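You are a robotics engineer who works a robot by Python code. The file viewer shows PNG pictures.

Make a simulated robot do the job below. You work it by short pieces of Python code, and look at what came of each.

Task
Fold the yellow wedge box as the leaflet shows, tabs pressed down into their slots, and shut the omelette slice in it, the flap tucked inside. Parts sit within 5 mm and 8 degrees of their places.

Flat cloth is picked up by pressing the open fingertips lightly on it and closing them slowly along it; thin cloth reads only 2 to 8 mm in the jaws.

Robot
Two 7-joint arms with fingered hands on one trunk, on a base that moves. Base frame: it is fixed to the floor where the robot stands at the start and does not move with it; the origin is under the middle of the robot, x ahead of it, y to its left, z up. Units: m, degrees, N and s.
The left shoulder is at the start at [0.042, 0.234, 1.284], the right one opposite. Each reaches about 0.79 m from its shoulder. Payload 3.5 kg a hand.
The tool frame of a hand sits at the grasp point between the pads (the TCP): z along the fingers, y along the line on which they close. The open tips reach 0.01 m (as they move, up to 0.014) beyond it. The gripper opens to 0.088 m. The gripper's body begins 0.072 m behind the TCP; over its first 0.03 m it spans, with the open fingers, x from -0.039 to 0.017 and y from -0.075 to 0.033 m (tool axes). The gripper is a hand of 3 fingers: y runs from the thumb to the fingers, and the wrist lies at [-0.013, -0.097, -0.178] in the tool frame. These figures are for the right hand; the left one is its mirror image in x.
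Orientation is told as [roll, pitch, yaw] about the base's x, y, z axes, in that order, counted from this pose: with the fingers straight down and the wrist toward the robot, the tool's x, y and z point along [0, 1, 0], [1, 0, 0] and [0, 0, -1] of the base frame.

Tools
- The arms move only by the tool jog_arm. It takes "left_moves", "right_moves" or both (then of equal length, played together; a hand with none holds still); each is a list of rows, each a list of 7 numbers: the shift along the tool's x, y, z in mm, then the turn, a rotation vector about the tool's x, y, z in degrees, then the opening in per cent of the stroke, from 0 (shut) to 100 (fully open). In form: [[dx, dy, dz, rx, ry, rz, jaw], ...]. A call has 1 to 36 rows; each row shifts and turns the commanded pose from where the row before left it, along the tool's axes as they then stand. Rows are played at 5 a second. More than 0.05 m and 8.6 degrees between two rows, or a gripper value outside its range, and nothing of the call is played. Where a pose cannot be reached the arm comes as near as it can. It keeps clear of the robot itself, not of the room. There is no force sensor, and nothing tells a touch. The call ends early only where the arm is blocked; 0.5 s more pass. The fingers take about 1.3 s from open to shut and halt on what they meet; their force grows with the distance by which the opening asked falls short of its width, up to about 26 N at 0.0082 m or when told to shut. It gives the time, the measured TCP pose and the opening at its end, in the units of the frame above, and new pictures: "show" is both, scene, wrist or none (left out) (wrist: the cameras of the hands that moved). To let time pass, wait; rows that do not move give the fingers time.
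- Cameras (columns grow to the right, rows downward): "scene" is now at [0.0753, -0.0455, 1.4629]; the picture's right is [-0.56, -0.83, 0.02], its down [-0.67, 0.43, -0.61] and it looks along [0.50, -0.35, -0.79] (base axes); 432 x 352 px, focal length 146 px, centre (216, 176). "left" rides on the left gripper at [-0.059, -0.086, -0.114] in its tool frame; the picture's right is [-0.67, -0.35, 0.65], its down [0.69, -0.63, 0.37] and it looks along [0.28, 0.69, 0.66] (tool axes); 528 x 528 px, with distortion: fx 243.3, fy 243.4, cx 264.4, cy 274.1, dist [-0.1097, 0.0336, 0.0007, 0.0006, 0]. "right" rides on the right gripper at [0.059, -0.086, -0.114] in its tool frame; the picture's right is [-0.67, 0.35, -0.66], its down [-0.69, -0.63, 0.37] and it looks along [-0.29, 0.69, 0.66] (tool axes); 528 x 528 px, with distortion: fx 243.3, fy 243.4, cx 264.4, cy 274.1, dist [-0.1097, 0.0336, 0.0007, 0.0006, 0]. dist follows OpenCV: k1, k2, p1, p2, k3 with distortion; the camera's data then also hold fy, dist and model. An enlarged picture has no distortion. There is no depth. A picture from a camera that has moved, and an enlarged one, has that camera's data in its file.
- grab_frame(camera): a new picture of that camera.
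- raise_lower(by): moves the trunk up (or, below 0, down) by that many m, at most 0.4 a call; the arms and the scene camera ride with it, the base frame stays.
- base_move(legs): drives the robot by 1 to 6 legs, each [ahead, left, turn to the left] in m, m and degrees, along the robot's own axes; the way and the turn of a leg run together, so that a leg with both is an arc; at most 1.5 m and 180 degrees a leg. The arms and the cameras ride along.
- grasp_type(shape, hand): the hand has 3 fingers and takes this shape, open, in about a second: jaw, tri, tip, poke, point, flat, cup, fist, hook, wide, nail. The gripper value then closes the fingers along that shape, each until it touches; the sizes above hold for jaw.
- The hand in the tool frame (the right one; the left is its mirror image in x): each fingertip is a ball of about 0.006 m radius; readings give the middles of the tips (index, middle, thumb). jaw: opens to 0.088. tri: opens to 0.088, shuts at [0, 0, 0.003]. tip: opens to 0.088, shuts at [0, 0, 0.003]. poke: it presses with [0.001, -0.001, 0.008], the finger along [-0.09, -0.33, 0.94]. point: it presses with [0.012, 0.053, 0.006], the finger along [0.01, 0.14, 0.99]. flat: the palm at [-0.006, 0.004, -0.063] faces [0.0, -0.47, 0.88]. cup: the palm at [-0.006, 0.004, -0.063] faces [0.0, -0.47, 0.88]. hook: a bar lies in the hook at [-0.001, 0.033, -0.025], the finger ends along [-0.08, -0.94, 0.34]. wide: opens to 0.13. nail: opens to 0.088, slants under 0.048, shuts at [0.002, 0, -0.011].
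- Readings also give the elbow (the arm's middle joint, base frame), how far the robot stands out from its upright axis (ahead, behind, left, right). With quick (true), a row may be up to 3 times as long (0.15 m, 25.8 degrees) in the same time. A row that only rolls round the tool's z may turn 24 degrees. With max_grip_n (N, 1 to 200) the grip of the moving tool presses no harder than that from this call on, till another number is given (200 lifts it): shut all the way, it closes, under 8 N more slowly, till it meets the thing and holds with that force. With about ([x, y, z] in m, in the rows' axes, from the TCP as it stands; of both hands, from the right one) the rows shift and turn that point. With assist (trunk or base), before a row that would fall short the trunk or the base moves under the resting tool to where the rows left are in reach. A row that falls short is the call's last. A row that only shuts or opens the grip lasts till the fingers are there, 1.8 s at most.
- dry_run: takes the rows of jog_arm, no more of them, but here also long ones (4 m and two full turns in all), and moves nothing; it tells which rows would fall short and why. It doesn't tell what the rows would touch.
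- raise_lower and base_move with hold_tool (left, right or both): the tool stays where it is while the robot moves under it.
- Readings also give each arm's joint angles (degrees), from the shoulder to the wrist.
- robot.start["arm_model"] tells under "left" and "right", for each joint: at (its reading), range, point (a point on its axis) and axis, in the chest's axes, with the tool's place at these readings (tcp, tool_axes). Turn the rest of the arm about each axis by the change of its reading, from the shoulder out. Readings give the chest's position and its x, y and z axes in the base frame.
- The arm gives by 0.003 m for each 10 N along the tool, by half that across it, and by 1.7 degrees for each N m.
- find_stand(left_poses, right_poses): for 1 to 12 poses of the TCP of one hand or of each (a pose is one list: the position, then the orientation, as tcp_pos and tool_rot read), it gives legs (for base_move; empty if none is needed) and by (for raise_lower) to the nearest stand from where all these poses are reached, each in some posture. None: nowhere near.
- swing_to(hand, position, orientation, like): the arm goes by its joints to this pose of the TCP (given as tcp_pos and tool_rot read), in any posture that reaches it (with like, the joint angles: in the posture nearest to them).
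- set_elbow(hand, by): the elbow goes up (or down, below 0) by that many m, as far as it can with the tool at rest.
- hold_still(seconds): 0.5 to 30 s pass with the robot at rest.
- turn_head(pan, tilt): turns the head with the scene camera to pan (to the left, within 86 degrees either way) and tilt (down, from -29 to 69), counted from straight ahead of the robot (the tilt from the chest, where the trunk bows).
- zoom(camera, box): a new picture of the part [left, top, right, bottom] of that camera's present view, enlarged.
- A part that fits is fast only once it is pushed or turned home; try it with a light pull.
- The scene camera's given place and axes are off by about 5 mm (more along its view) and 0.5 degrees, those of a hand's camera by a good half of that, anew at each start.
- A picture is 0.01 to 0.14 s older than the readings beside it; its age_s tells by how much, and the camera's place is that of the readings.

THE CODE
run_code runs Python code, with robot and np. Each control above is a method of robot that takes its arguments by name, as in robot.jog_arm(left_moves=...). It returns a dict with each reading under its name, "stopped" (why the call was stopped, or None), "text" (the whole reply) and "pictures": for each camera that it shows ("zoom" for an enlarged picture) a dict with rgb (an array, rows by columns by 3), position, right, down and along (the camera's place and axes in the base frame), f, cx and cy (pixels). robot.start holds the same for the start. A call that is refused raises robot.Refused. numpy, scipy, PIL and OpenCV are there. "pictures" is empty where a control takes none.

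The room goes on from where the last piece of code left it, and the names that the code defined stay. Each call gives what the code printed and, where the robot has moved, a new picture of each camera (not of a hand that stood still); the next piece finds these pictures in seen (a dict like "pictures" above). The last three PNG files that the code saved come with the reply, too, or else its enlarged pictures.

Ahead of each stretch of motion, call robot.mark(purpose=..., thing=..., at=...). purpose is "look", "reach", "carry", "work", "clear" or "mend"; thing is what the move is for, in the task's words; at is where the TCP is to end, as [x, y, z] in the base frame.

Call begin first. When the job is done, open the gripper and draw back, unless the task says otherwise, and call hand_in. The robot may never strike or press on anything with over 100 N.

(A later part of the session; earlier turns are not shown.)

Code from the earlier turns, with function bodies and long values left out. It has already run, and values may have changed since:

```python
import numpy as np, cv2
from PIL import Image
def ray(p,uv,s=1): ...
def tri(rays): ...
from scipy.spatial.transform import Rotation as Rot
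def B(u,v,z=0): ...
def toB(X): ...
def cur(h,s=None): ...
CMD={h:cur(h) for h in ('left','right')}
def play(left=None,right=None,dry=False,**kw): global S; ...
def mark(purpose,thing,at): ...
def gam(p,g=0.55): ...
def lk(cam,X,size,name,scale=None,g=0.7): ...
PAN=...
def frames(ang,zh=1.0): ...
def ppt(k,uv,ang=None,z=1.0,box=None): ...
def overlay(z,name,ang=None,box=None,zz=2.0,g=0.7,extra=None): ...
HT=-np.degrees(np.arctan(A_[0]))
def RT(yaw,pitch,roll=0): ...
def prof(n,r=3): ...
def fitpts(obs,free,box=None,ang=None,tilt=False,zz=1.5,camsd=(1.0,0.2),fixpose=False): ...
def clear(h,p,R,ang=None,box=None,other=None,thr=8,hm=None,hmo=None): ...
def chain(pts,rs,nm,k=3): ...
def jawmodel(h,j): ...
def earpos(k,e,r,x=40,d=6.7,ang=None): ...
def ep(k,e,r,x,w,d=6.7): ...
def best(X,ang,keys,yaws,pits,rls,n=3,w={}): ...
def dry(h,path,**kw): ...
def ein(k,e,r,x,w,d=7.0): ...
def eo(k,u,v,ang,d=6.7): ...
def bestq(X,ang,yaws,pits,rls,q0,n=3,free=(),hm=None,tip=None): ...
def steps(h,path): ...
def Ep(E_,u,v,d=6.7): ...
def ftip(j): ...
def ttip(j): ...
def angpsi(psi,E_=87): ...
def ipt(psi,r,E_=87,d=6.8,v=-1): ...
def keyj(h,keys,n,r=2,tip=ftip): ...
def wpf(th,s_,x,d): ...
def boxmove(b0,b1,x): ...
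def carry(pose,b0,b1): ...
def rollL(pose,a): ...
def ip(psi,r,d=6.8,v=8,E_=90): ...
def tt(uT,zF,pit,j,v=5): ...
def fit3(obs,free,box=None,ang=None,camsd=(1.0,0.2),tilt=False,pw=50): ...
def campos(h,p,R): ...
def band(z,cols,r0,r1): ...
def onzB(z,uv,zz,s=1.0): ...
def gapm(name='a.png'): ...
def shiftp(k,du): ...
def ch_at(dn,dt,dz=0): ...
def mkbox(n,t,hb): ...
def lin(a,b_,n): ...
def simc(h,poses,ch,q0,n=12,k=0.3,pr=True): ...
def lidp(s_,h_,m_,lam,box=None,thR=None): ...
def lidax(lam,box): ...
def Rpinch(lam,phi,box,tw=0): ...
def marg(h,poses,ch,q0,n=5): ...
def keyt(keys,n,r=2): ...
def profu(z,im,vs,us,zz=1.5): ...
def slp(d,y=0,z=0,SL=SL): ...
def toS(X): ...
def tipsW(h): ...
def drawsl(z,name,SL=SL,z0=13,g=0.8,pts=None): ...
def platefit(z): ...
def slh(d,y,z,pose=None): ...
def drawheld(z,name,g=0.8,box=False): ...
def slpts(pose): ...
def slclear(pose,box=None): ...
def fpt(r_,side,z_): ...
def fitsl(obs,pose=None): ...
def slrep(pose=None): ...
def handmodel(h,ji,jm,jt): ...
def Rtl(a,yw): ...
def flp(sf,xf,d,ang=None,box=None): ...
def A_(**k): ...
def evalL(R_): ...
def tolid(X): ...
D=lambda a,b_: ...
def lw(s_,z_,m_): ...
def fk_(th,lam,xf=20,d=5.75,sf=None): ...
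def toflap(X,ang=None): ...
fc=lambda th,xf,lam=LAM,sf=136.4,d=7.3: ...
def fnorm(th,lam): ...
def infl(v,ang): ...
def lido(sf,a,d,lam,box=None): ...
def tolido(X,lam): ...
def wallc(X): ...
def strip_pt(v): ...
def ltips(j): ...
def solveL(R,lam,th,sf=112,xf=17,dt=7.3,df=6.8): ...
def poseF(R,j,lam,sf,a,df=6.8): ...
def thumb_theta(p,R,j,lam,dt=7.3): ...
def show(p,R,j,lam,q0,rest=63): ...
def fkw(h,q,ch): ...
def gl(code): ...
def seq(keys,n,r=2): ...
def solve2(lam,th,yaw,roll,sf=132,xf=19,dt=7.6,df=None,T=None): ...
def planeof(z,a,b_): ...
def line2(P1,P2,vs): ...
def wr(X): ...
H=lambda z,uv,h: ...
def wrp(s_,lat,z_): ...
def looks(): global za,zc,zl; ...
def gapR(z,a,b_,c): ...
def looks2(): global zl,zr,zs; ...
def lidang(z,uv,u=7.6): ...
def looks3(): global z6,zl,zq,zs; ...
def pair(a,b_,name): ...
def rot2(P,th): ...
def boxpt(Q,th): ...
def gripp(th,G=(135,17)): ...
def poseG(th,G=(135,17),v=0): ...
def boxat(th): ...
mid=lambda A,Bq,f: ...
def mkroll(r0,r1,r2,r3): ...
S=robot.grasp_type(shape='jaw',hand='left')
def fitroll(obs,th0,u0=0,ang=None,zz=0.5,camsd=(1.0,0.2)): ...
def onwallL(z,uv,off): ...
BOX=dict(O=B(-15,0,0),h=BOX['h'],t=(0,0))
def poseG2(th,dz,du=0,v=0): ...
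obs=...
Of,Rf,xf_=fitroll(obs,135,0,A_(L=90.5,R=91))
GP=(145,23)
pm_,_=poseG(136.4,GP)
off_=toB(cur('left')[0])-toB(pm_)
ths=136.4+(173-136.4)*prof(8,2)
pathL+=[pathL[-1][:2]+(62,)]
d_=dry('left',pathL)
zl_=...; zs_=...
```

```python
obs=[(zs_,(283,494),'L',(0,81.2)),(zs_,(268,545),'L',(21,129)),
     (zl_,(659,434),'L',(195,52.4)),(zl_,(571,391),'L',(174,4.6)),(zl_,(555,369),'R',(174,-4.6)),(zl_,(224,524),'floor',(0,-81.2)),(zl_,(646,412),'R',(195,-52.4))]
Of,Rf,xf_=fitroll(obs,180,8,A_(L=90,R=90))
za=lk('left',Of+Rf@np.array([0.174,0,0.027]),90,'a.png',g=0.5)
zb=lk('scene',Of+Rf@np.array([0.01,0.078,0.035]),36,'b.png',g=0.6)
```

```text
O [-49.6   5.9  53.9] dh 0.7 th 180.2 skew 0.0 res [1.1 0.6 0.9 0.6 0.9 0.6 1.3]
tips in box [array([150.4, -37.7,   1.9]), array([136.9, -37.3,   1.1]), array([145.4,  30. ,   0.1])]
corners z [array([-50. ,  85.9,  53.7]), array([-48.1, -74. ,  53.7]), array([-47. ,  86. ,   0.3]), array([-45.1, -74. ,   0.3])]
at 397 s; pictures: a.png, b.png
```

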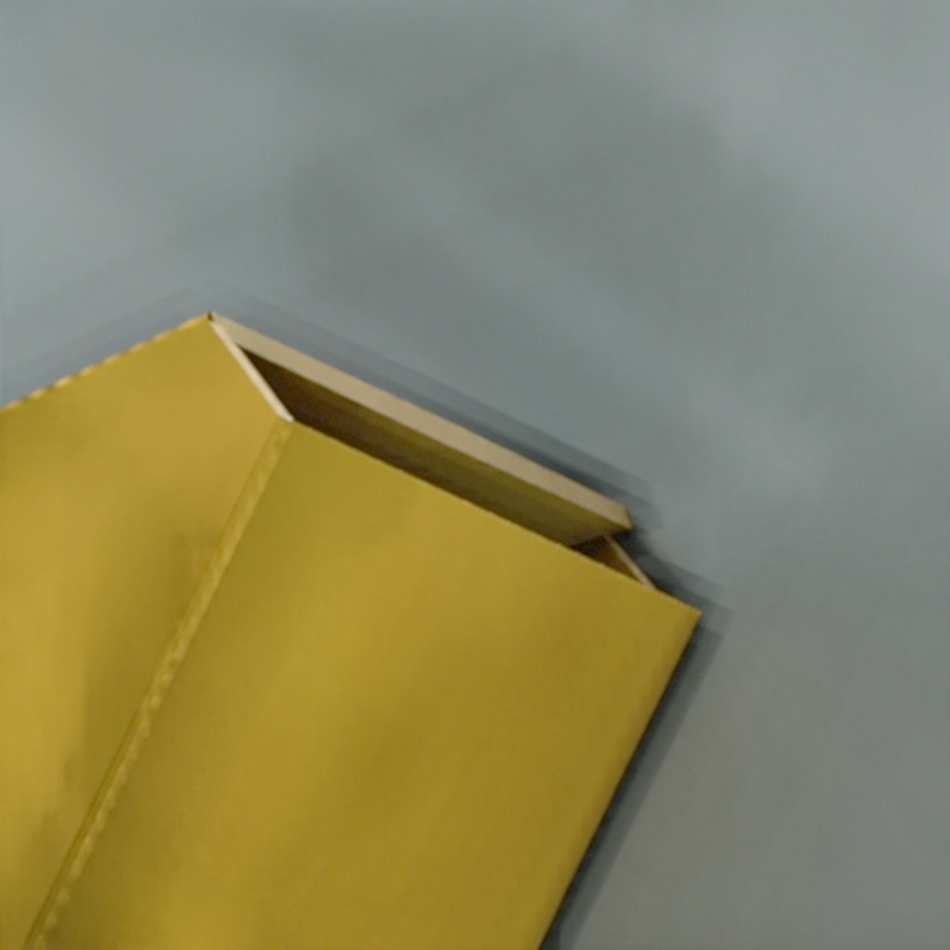

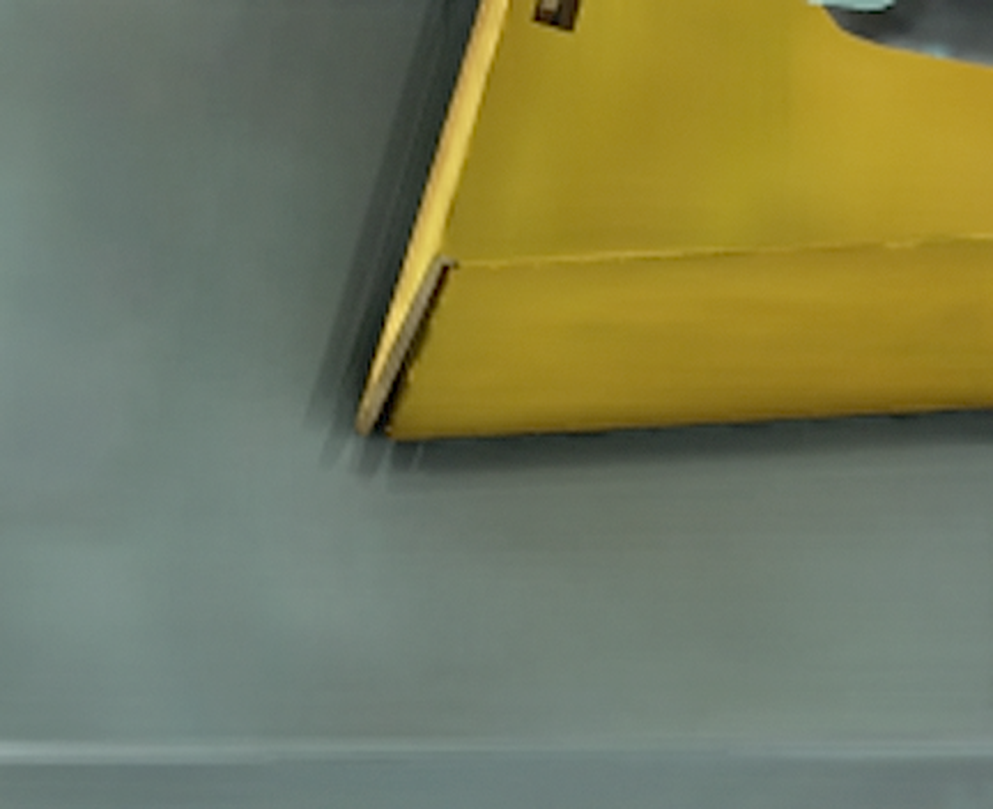

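```python
BOX=dict(O=B(7.9,6.5,0),h=BOX['h']+0.7,t=(0,0)); hd=BOX['h']-HT
rollof=mkroll(-40,-12,-15,3)
Gu=lambda th: np.interp(th,[0,53,86,135,180],[140,137,136,134,130])
def poseB(th,dz=-1.5,du=0,gz=27):
    p,R=poseG(th,(Gu(th),gz),0); return p+(B(du,0,dz)-B(0,0,0)),R
pG1,RG1=poseB(180,-1.3)
pl_,Rl_=CMD['left']
pathA=keyt([(0,pl_,Rl_,62),(0.5,(pl_+pG1)/2,mid(Rl_,RG1,0.5),80),(1,pG1,RG1,80)],5)
for p,R,j in pathA: print(toB(p).round(0),round(j),clear('left',p,R,box=boxat(180),hm=jawmodel('left',j),thr=6))
d_=dry('left',pathA); print(steps('left',pathA),d_)
if d_.startswith('every'):
    mark('mend','yellow wedge box: pinch its apex to roll it back',pG1)
    play(left=pathA)
    play(left=[(pG1,RG1,0)],max_grip_n=6)
    print([(Rf.T@(X-Of)*1000).round(1) for X in tipsW('left')])
    ths=180-(180-86)*prof(15,3)
    pathL=[poseB(t)+(0,) for t in ths]
    d_=dry('left',pathL); print(steps('left',pathL),d_)
    if d_.startswith('every') and 0.035<S['left_opening']<0.055:
        mark('mend','yellow wedge box: roll it back onto its end wall',pathL[-1][0])
        play(left=pathL)
        zs_=lk('scene',B(-20,0,80),130,'s_now.png')
        overlay(zs_,'s_ov.png',box=boxat(86),zz=0.5)
        zl_=lk('left',B(-35,10,90),300,'l_now.png')
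```

```text
[-201.   -4.   53.] 66 {'ttip-L': 5.6}
[-198.   -3.   48.] 74 {}
[-193.   -1.   41.] 80 {}
[-189.   -0.   36.] 80 {}
[-188.   -0.   34.] 80 {'mtip-R': 5.1}
(np.float64(8.9), np.float64(0.5)) every row is in reach
t=398.7 left: tcpB [-187.5   -0.    33.7] err [ 0.2 -0.  -0.3] roterr [0.1 0.  0.2] tipB [-192.7  -38.5   30.3] tips [[-5.4, 40.4, 2.7], [8.7, 41.0, 2.1], [0.0, -42.3, 1.5]] open 0.0692
    q [106.8, -5.8, -85.5, 74.5, 80.0, -92.8, 117.6] elbow [0.2598, -0.198, 1.0796]
t=400.0 left: tcpB [-187.6    0.    33.7] err [ 0.   0.  -0.3] roterr [0.2 0.1 0.2] tipB [-192.6  -24.6   30.1] tips [[-5.1, 26.6, 2.9], [9.6, 32.3, 4.2], [1.0, -30.8, 3.2]] open 0.0485
    q [106.8, -5.8, -85.5, 74.5, 80.0, -92.8, 117.5] elbow [0.2598, -0.198, 1.0796]
[array([135. , -26.8,  23.1]), array([120.2, -32.5,  23.6]), array([129.1,  30.6,  22.9])]
(np.float64(19.0), np.float64(3.1)) every row is in reach
t=403.3 left: tcpB [-15.3  -0.9 140.7] err [-0.5 -0.9  1.1] roterr [-0.1  0.2  0.1] tipB [-21.2 -24.3 138. ] tips [[-5.0, 25.4, 3.7], [9.0, 27.8, 3.3], [-0.7, -27.1, 2.7]] open 0.0418
    q [101.8, 37.6, -74.4, 111.1, 82.4, -81.4, 110.5] elbow [0.3459, 0.0059, 1.1222]
at 403 s; pictures: scene, left, s_now.png, s_ov.png, l_now.png
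```

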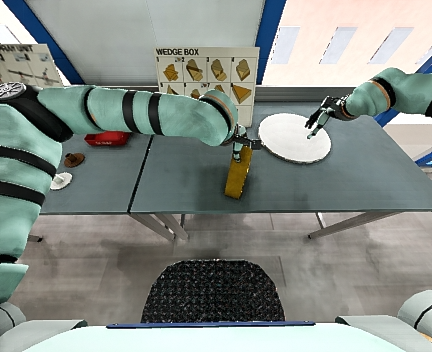

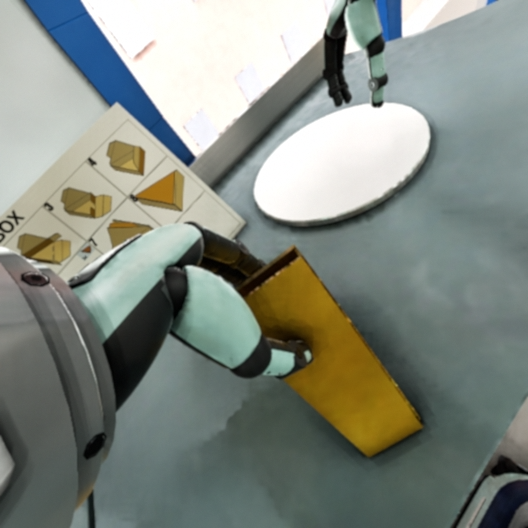

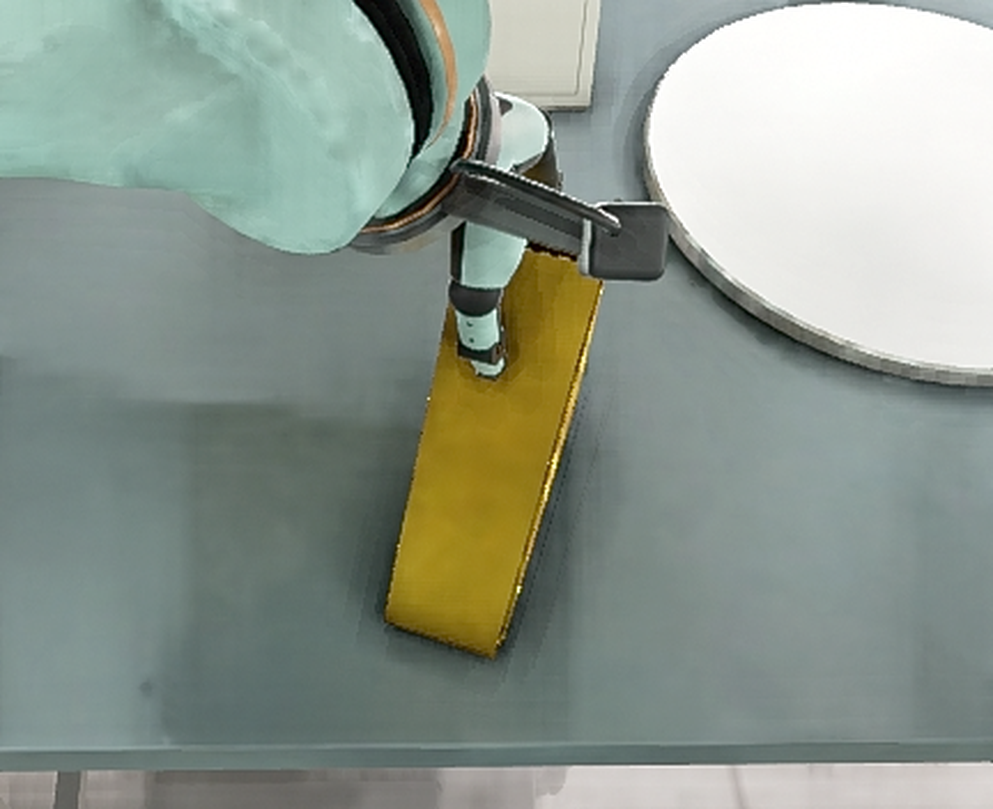

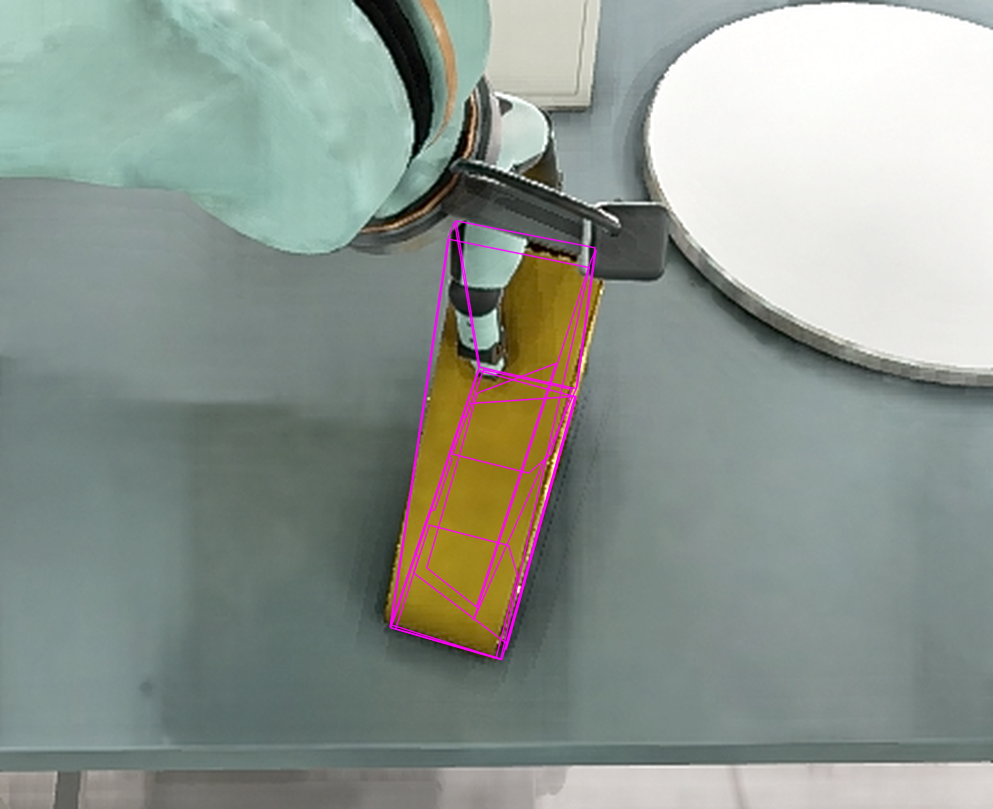

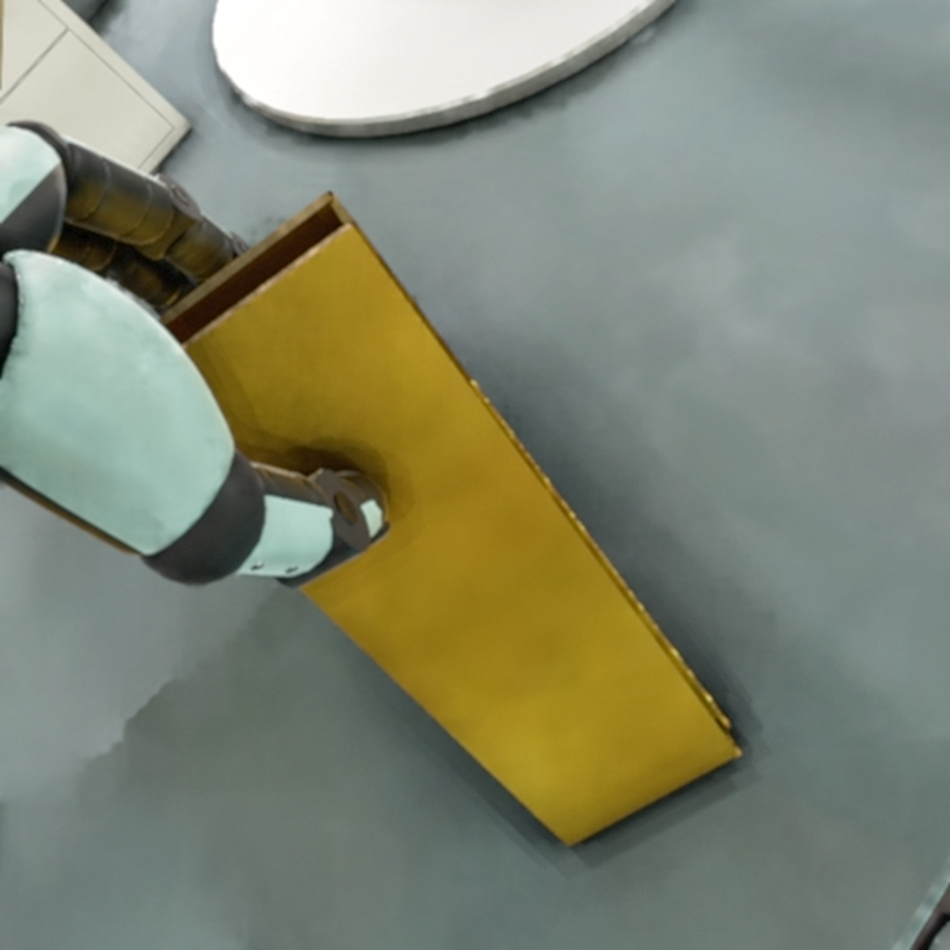

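```python
obs=[(zs_,(386,621),'L',(0,81.2)),(zs_,(490,655),'L',(21,129)),
     (zl_,(571,847),'L',(0,81.2)),(zl_,(735,751),'L',(21,129)),(zl_,(349,222),'L',(195,52.4)),(zl_,(329,192),'R',(195,-52.4))]
Of,Rf,xf_=fitroll(obs,88,0,A_(L=90.5,R=91))
print('thumb left',onwallL(zl_,(360,508),6))
za=lk('left',Of+Rf@np.array([0.02,0.07,0.054]),90,'a.png',g=0.6)
zb=lk('scene',Of+Rf@np.array([0.04,0.06,0.054]),45,'b.png',g=0.6)
```

```text
O [ 3.8 -2.  -3.3] dh -0.1 th 89.0 skew 1.9 res [1.2 1.  0.3 0.3 0.3 0.4]
tips in box [array([141.8, -19.7,  27.2]), array([139.3, -22.2,  13.5]), array([140.2,  32.8,  23. ])]
corners z [array([ 3.8, 78. , -1.3]), array([  3.4, -81.9,  -6.5]), array([-49.7,  78.2,  -3.2]), array([-50. , -81.8,  -8.4])]
thumb left [132.8  30.2  21.6]
at 403 s; pictures: a.png, b.png
```

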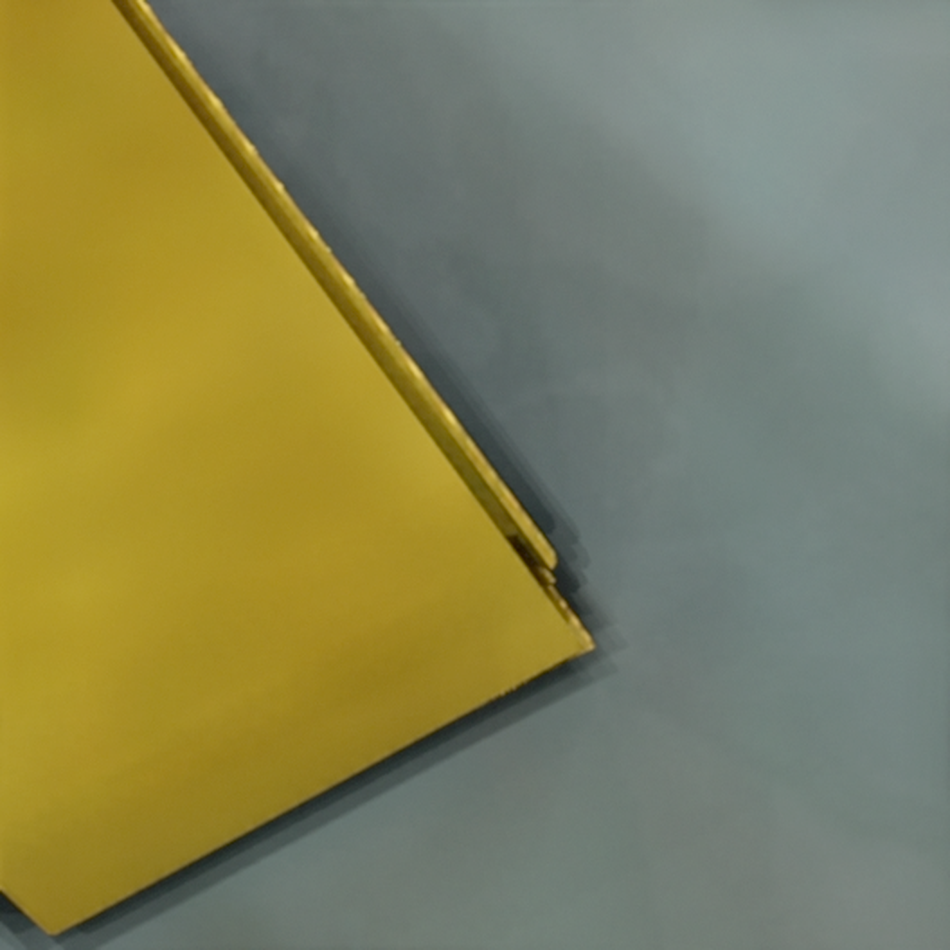

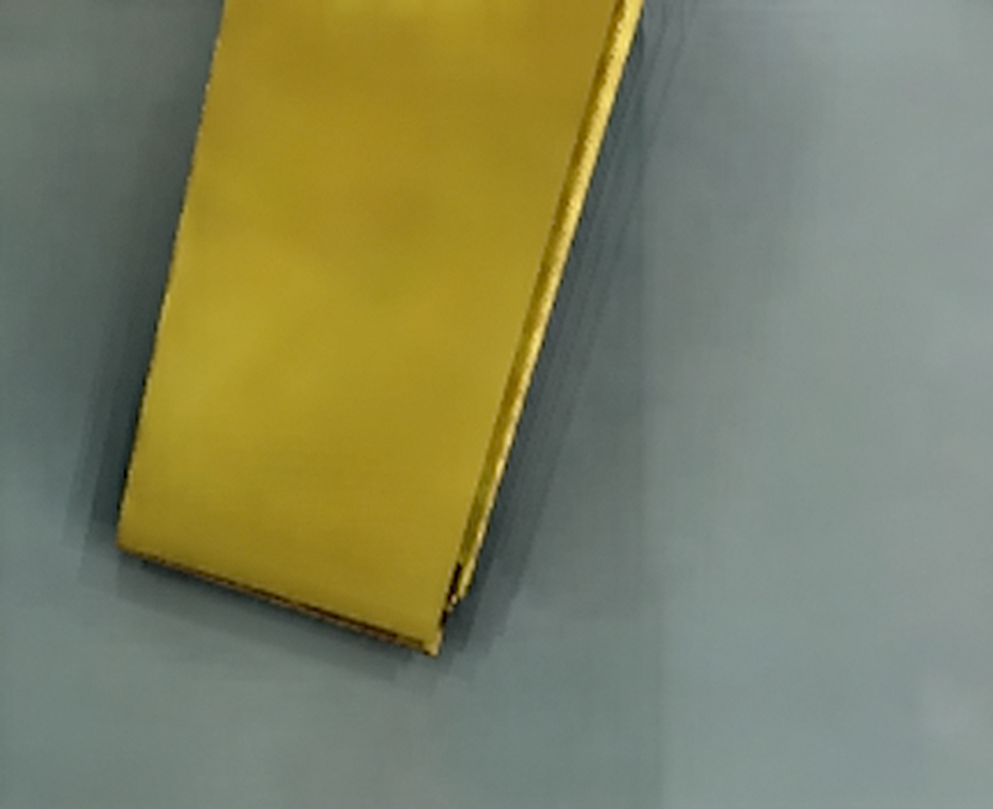

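```python
ths=86*(1-prof(15,3))
pathL=[poseB(t,-1.5,2,24.5)+(0,) for t in ths]
print([toB(p[0]).round(0).tolist() for p in pathL])
d_=dry('left',pathL); print(steps('left',pathL),d_)
if d_.startswith('every'):
    mark('mend','yellow wedge box: set it back on its floor',pathL[-1][0])
    play(left=pathL)
    zs_=lk('scene',B(80,0,30),110,'s_now.png')
    overlay(zs_,'s_ov.png',A_(lid=90),zz=0.5)
    zl_=lk('left',B(90,0,40),400,'l_now.png')
```

```text
[[-6.0, 0.0, 140.0], [3.0, 0.0, 140.0], [15.0, 0.0, 140.0], [32.0, -0.0, 137.0], [49.0, 0.0, 133.0], [65.0, 0.0, 126.0], [80.0, 0.0, 118.0], [94.0, -0.0, 108.0], [107.0, 0.0, 96.0], [119.0, -0.0, 82.0], [128.0, 0.0, 67.0], [136.0, -0.0, 51.0], [141.0, 0.0, 38.0], [143.0, 0.0, 30.0], [144.0, 0.0, 25.0]]
(np.float64(17.8), np.float64(3.8)) every row is in reach
t=406.8 left: tcpB [144.7   0.3  27.9] err [0.8 0.3 2.6] roterr [ 0.2 -0.   0.3] tipB [139.6 -20.1  28.8] tips [[-4.5, 22.4, 2.3], [9.2, 24.4, 2.6], [-0.5, -23.8, 1.8]] open 0.035
    q [67.5, 61.2, -67.8, 105.1, 84.4, -30.9, 59.7] elbow [0.2904, 0.1741, 1.0224]
at 407 s; pictures: scene, left, s_now.png, s_ov.png, l_now.png
```

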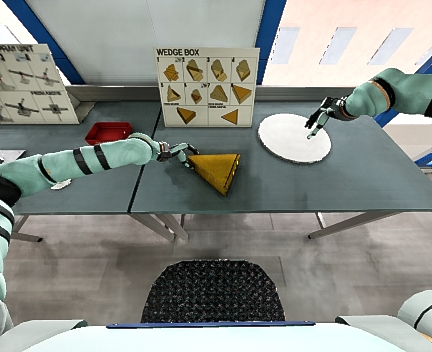

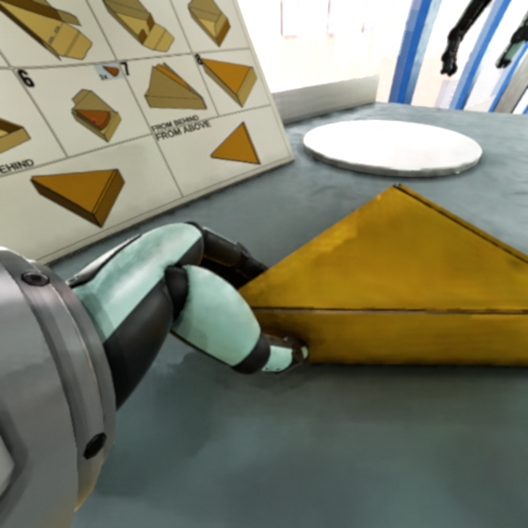

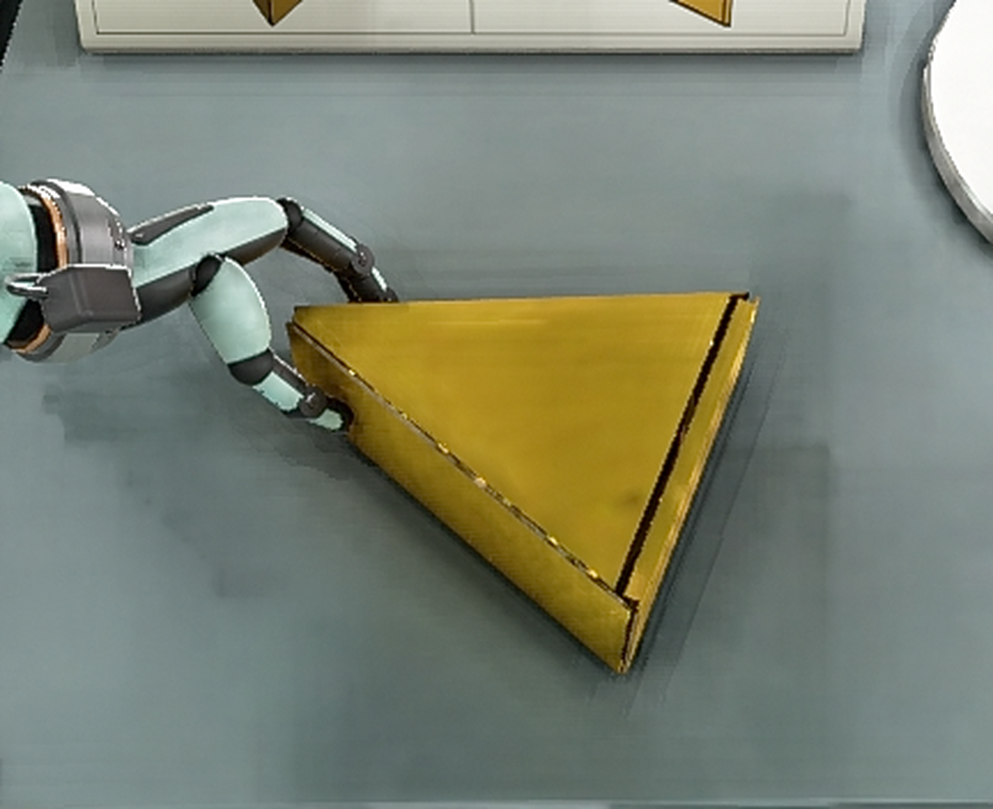

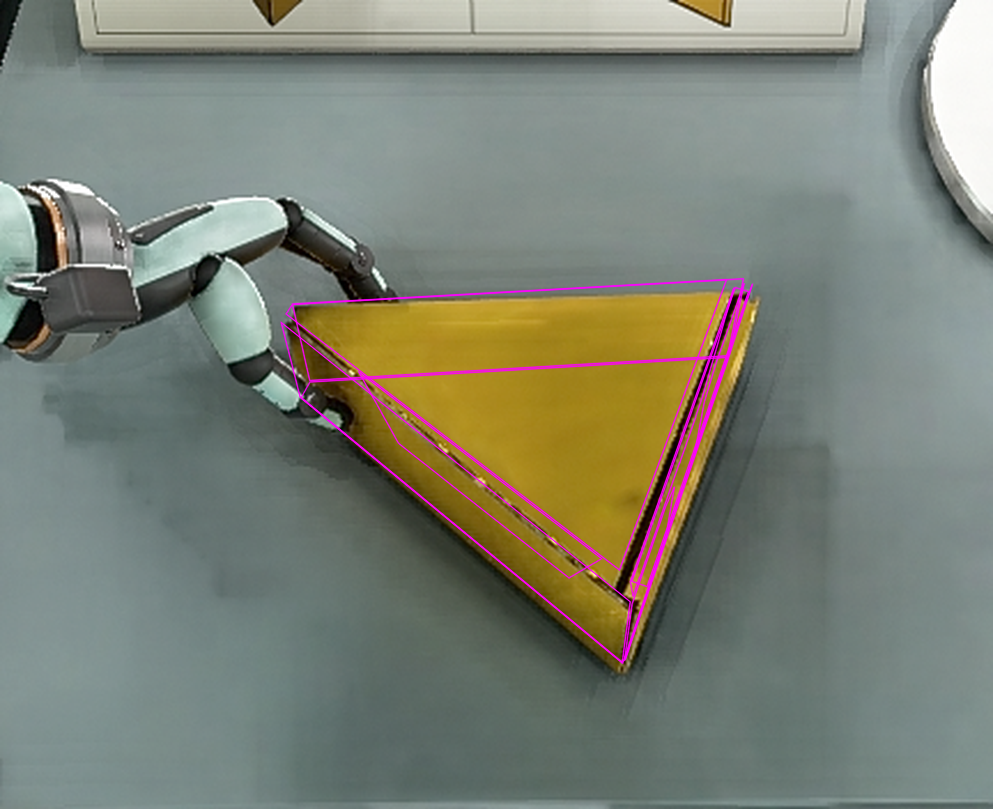

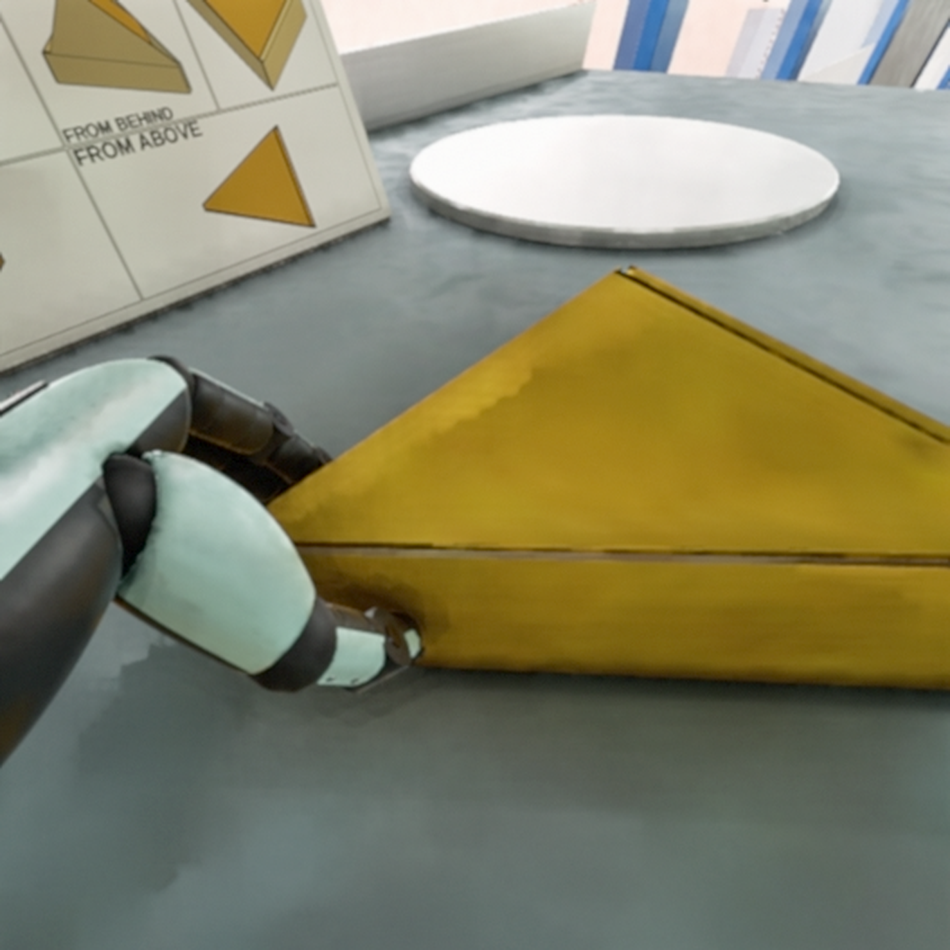

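```python
pl_,Rl_=CMD['left']
pOut=B(190,25,115); ROut=RT(hd-90-8,-5,-30)
pathL=[(pl_+[0,0,0.001],Rl_,72)]+keyt([(0,pl_+[0,0,0.001],Rl_,72),(0.5,pl_-Rl_[:,2]*0.055,mid(Rl_,ROut,0.4),72),(1,pOut,ROut,72)],8)
for p,R,j in pathL: print(toB(p).round(0),round(j),clear('left',p,R,ang=A_(lid=90),hm=jawmodel('left',j),thr=7))
d_=dry('left',pathL); print(steps('left',pathL),d_)
if d_.startswith('every'):
    mark('clear','yellow wedge box',pOut)
    play(left=pathL[:1])
    play(left=pathL[1:])
    zs_=lk('scene',B(80,0,30),90,'s_now.png')
    zl_=lk('left',B(70,0,40),330,'l_now.png')
```

```text
[144.   0.  26.] 72 {}
[149.  -1.  31.] 72 {}
[159.  -3.  39.] 72 {}
[170.  -3.  53.] 72 {}
[179.   0.  67.] 72 {}
[185.   6.  83.] 72 {}
[189.  14.  98.] 72 {}
[190.  21. 109.] 72 {}
[190.  25. 115.] 72 {}
(np.float64(18.3), np.float64(2.7)) every row is in reach
t=407.5 left: tcpB [145.2   0.5  26.3] err [1.3 0.5 0. ] roterr [0.1 0.  0.2] tipB [139.6 -21.5  27.2] tips [[-4.8, 24.0, 2.6], [8.7, 26.4, 3.0], [0.6, -27.1, 1.2]] open 0.0386
    q [67.5, 61.1, -67.8, 105.1, 84.3, -30.9, 59.8] elbow [0.2904, 0.1741, 1.0224]
t=410.5 left: tcpB [191.   24.7 115.7] err [ 1.  -0.3  0.7] roterr [-0.1  0.1 -0.1] tipB [179.8  -9.8 117.9] tips [[-4.8, 37.7, 3.6], [9.5, 37.5, 2.6], [0.8, -38.1, 1.8]] open 0.0622
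    q [73.8, 74.4, -62.8, 112.9, 102.6, -39.8, 43.8] elbow [0.2698, 0.2152, 1.0839]
at 411 s; pictures: scene, left, s_now.png, l_now.png
```

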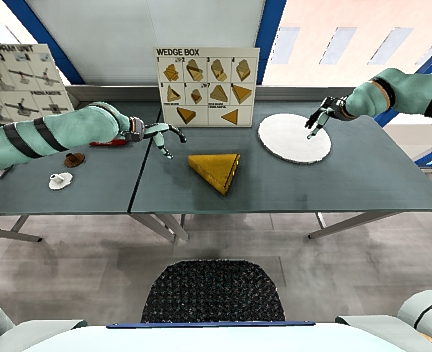

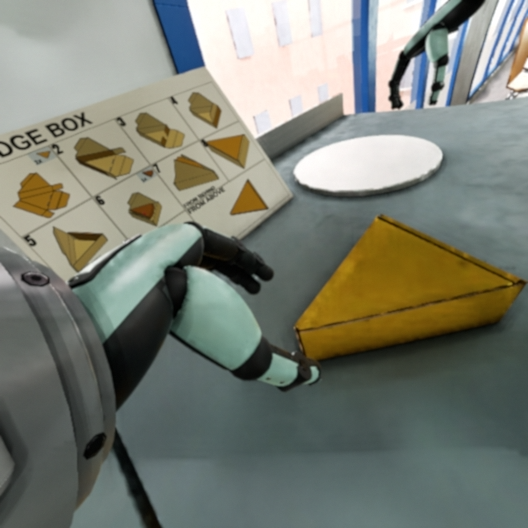

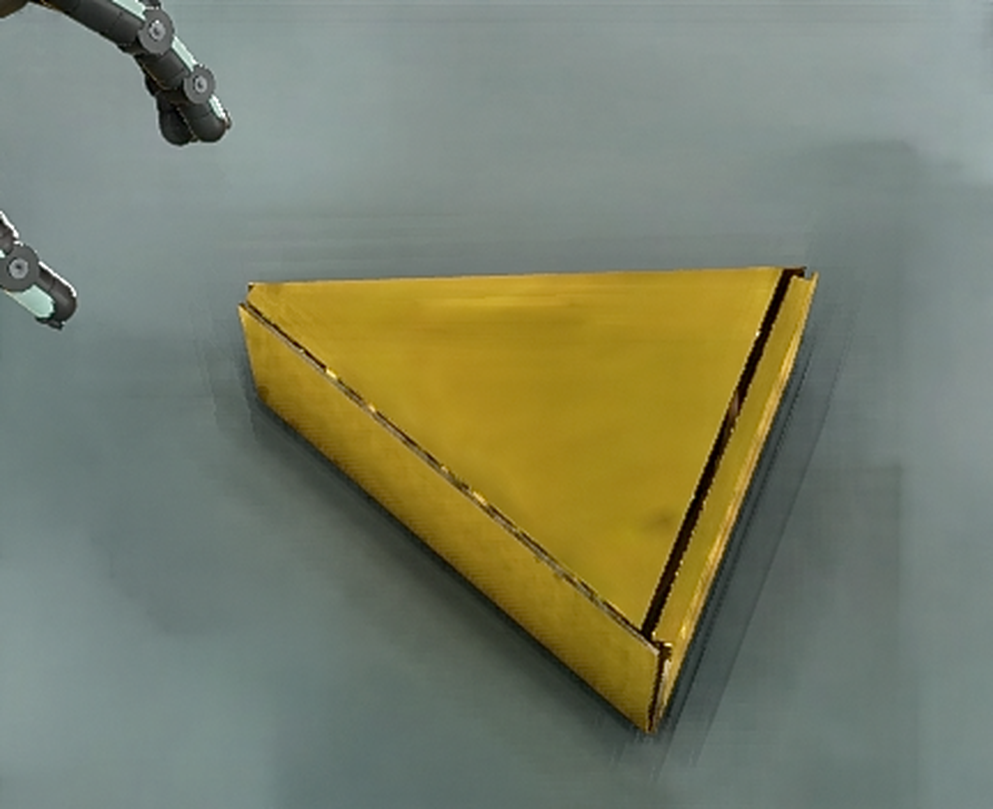

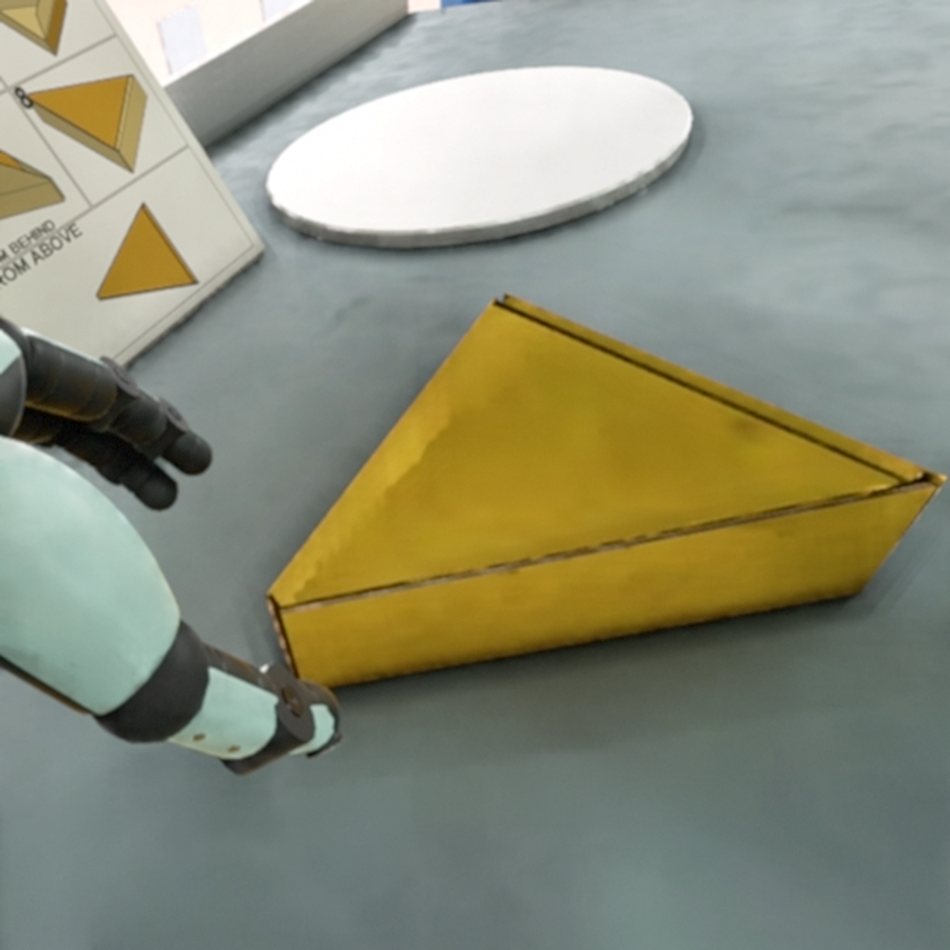

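```python
za=lk('scene',B(5,-20,52),30,'a.png',g=0.6)
zb=lk('left',B(10,70,45),90,'b.png',g=0.6)
zc=lk('scene',B(8,70,40),36,'c.png',g=0.6)
```

```text
at 411 s; pictures: a.png, b.png, c.png
```

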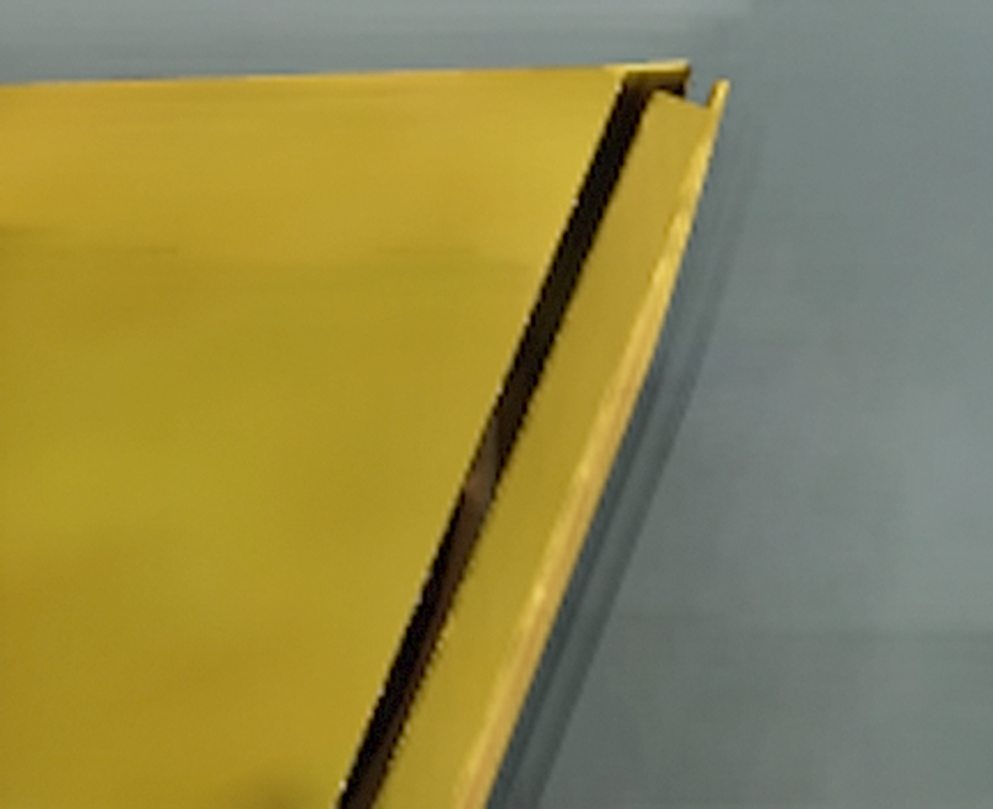

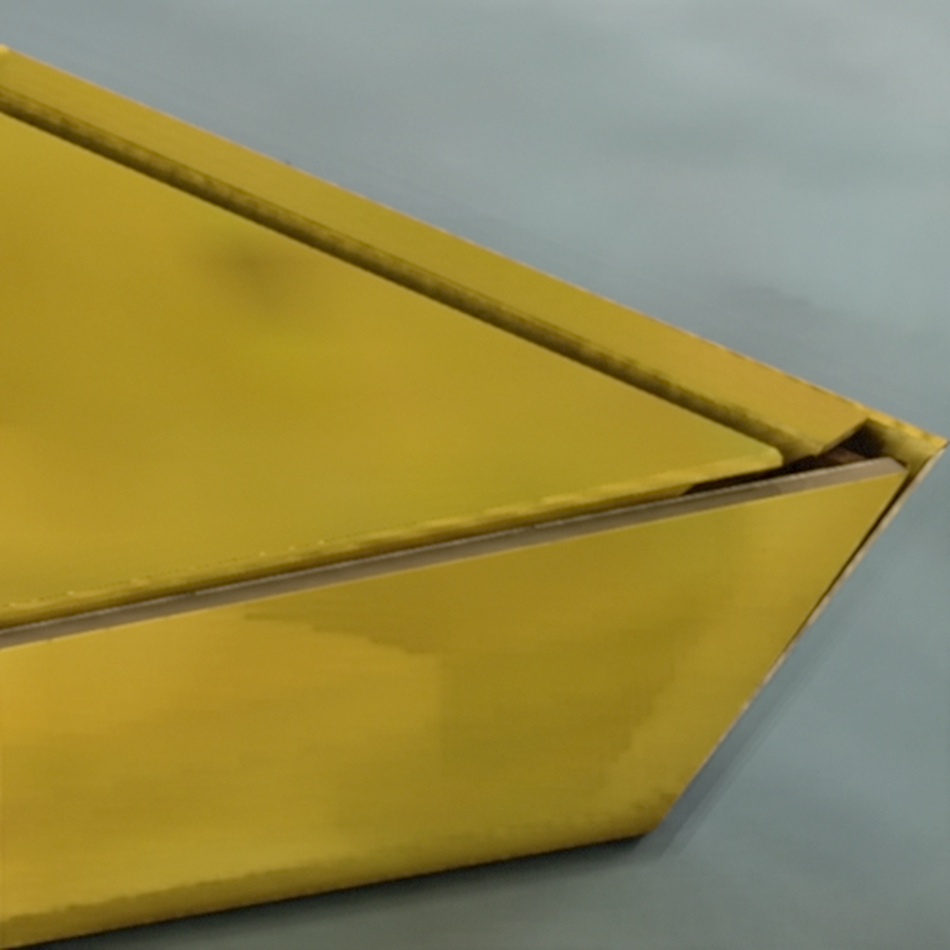

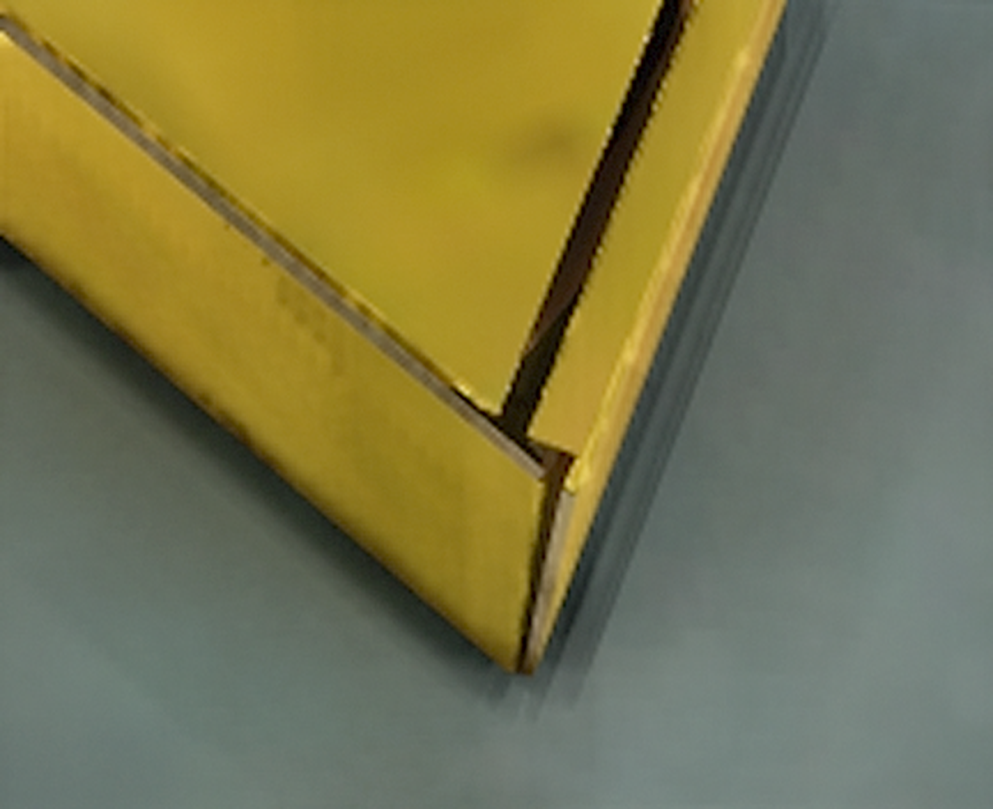

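```python
obs=[(zs_,(239,306),'L',(195,52.4)),(zs_,(261,397),'L',(174,4.6)),(zs_,(650,733),'L',(0,81.2)),(zs_,(657,652),'L',(21,129)),(zs_,(250,284),'R',(195,-52.4)),(zs_,(803,268),'R',(21,-129)),
     (zs_,(817,274),'E',(-52.7,-79.7)),(zs_,(669,657),'E',(-52.7,79.7)),(zs_,(642,632),'lid',(138.7,-226.1)),
     (zl_,(283,609),'L',(195,52.4)),(zl_,(934,484),'L',(21,129)),(zl_,(860,595),'L',(0,81.2)),(zl_,(945,478),'E',(-52.7,79.7)),(zl_,(505,294),'E',(-52.7,-79.7)),(zl_,(269,595),'R',(195,-52.4)),(zl_,(899,483),'lid',(138.7,-226.1))]
bN,aN,cN=fitpts(obs,['L','R','E','lid'],ang=A_(lid=90),zz=0.5)
X,e=tri([ray(zb,(781,453),zb['s']),ray(zc,(497,415),zc['s'])]); Y,e2=tri([ray(zb,(903,464),zb['s']),ray(zc,(543,474),zc['s'])])
print('lid corner',toB(X).round(1),e,'wall corner',toB(Y).round(1),e2)
nom=dict(floor=0,L=90,R=90,eL=114,eR=114,E=90,S=90,I=90,lid=90,flap=90)
an=dict(aN); an['I']=180-an['E']-2.3; an['flap']=88
for k in PAN:
    P_=np.array(PAN[k][3],float); d=np.linalg.norm(ppt(k,P_,an)-ppt(k,P_,nom),axis=1)*1000
    ra=np.degrees(Rot.from_matrix(frames(an)[k][0]@frames(nom)[k][0].T).magnitude())
    print(k,'centre',(np.linalg.norm(ppt(k,P_.mean(0),an)-ppt(k,P_.mean(0),nom))*1000).round(1),'max',d.max().round(1),'deg',ra.round(1))
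```

```text
T [ 130.5 -279.7   -0. ] hd 68.6 tilt [0 0] {'L': (np.float64(92.0), np.float64(0.8)), 'R': (np.float64(93.1), np.float64(1.1)), 'E': (np.float64(85.6), np.float64(0.9)), 'lid': (np.float64(86.7), np.float64(1.4))} res [1.6 0.6 2.3 0.7 2.  1.2 1.1 0.4 1.4 1.  0.7 1.  0.3 1.1 0.9 1.6]
lid corner [ 7.  79.4 53.6] [np.float64(0.1), np.float64(0.1)] wall corner [-0.1 84.5 51.5] [np.float64(0.5), np.float64(0.5)]
floor centre 0.0 max 0.0 deg 0.0
L centre 0.9 max 1.8 deg 2.0
R centre 1.4 max 2.8 deg 3.1
eL centre 1.4 max 2.4 deg 2.0
eR centre 2.2 max 3.6 deg 3.1
E centre 2.0 max 4.0 deg 4.4
S centre 4.0 max 4.0 deg 4.4
I centre 2.3 max 4.0 deg 2.3
lid centre 2.8 max 2.8 deg 0.2
flap centre 3.2 max 3.6 deg 2.1
at 411 s; pictures: none, as the robot has not moved
```

```python
BOX=dict(O=np.array([bN['O'][0],bN['O'][1],BOX['O'][2]]),h=bN['h'],t=(0,0))
im=Image.fromarray(gam(zc,0.6)).resize((int(zc['rgb'].shape[1]*zc['s']),int(zc['rgb'].shape[0]*zc['s'])),Image.LANCZOS)
im.crop((430,400,680,700)).resize((1000,1200),Image.BICUBIC).save('c2.png')
for nm_,uv,h_ in [('E bottom',(529,672),1),('E top',(568,493),53.2),('L bottom',(516,671),0.5),('L top',(541,479),53.2)]:
    print(nm_,toB(H(zc,uv,h_)).round(1))
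zd=lk('left',B(172,0,32),70,'d.png',g=0.6)
ze=lk('scene',B(168,0,35),36,'e.png',g=0.6)
```

```text
E bottom [-2.9 80.5  1. ]
E top [-4.5 81.2 53.2]
L bottom [-1.2 80.8  0.5]
L top [-0.9 80.6 53.2]
at 411 s; pictures: c2.png, d.png, e.png
```

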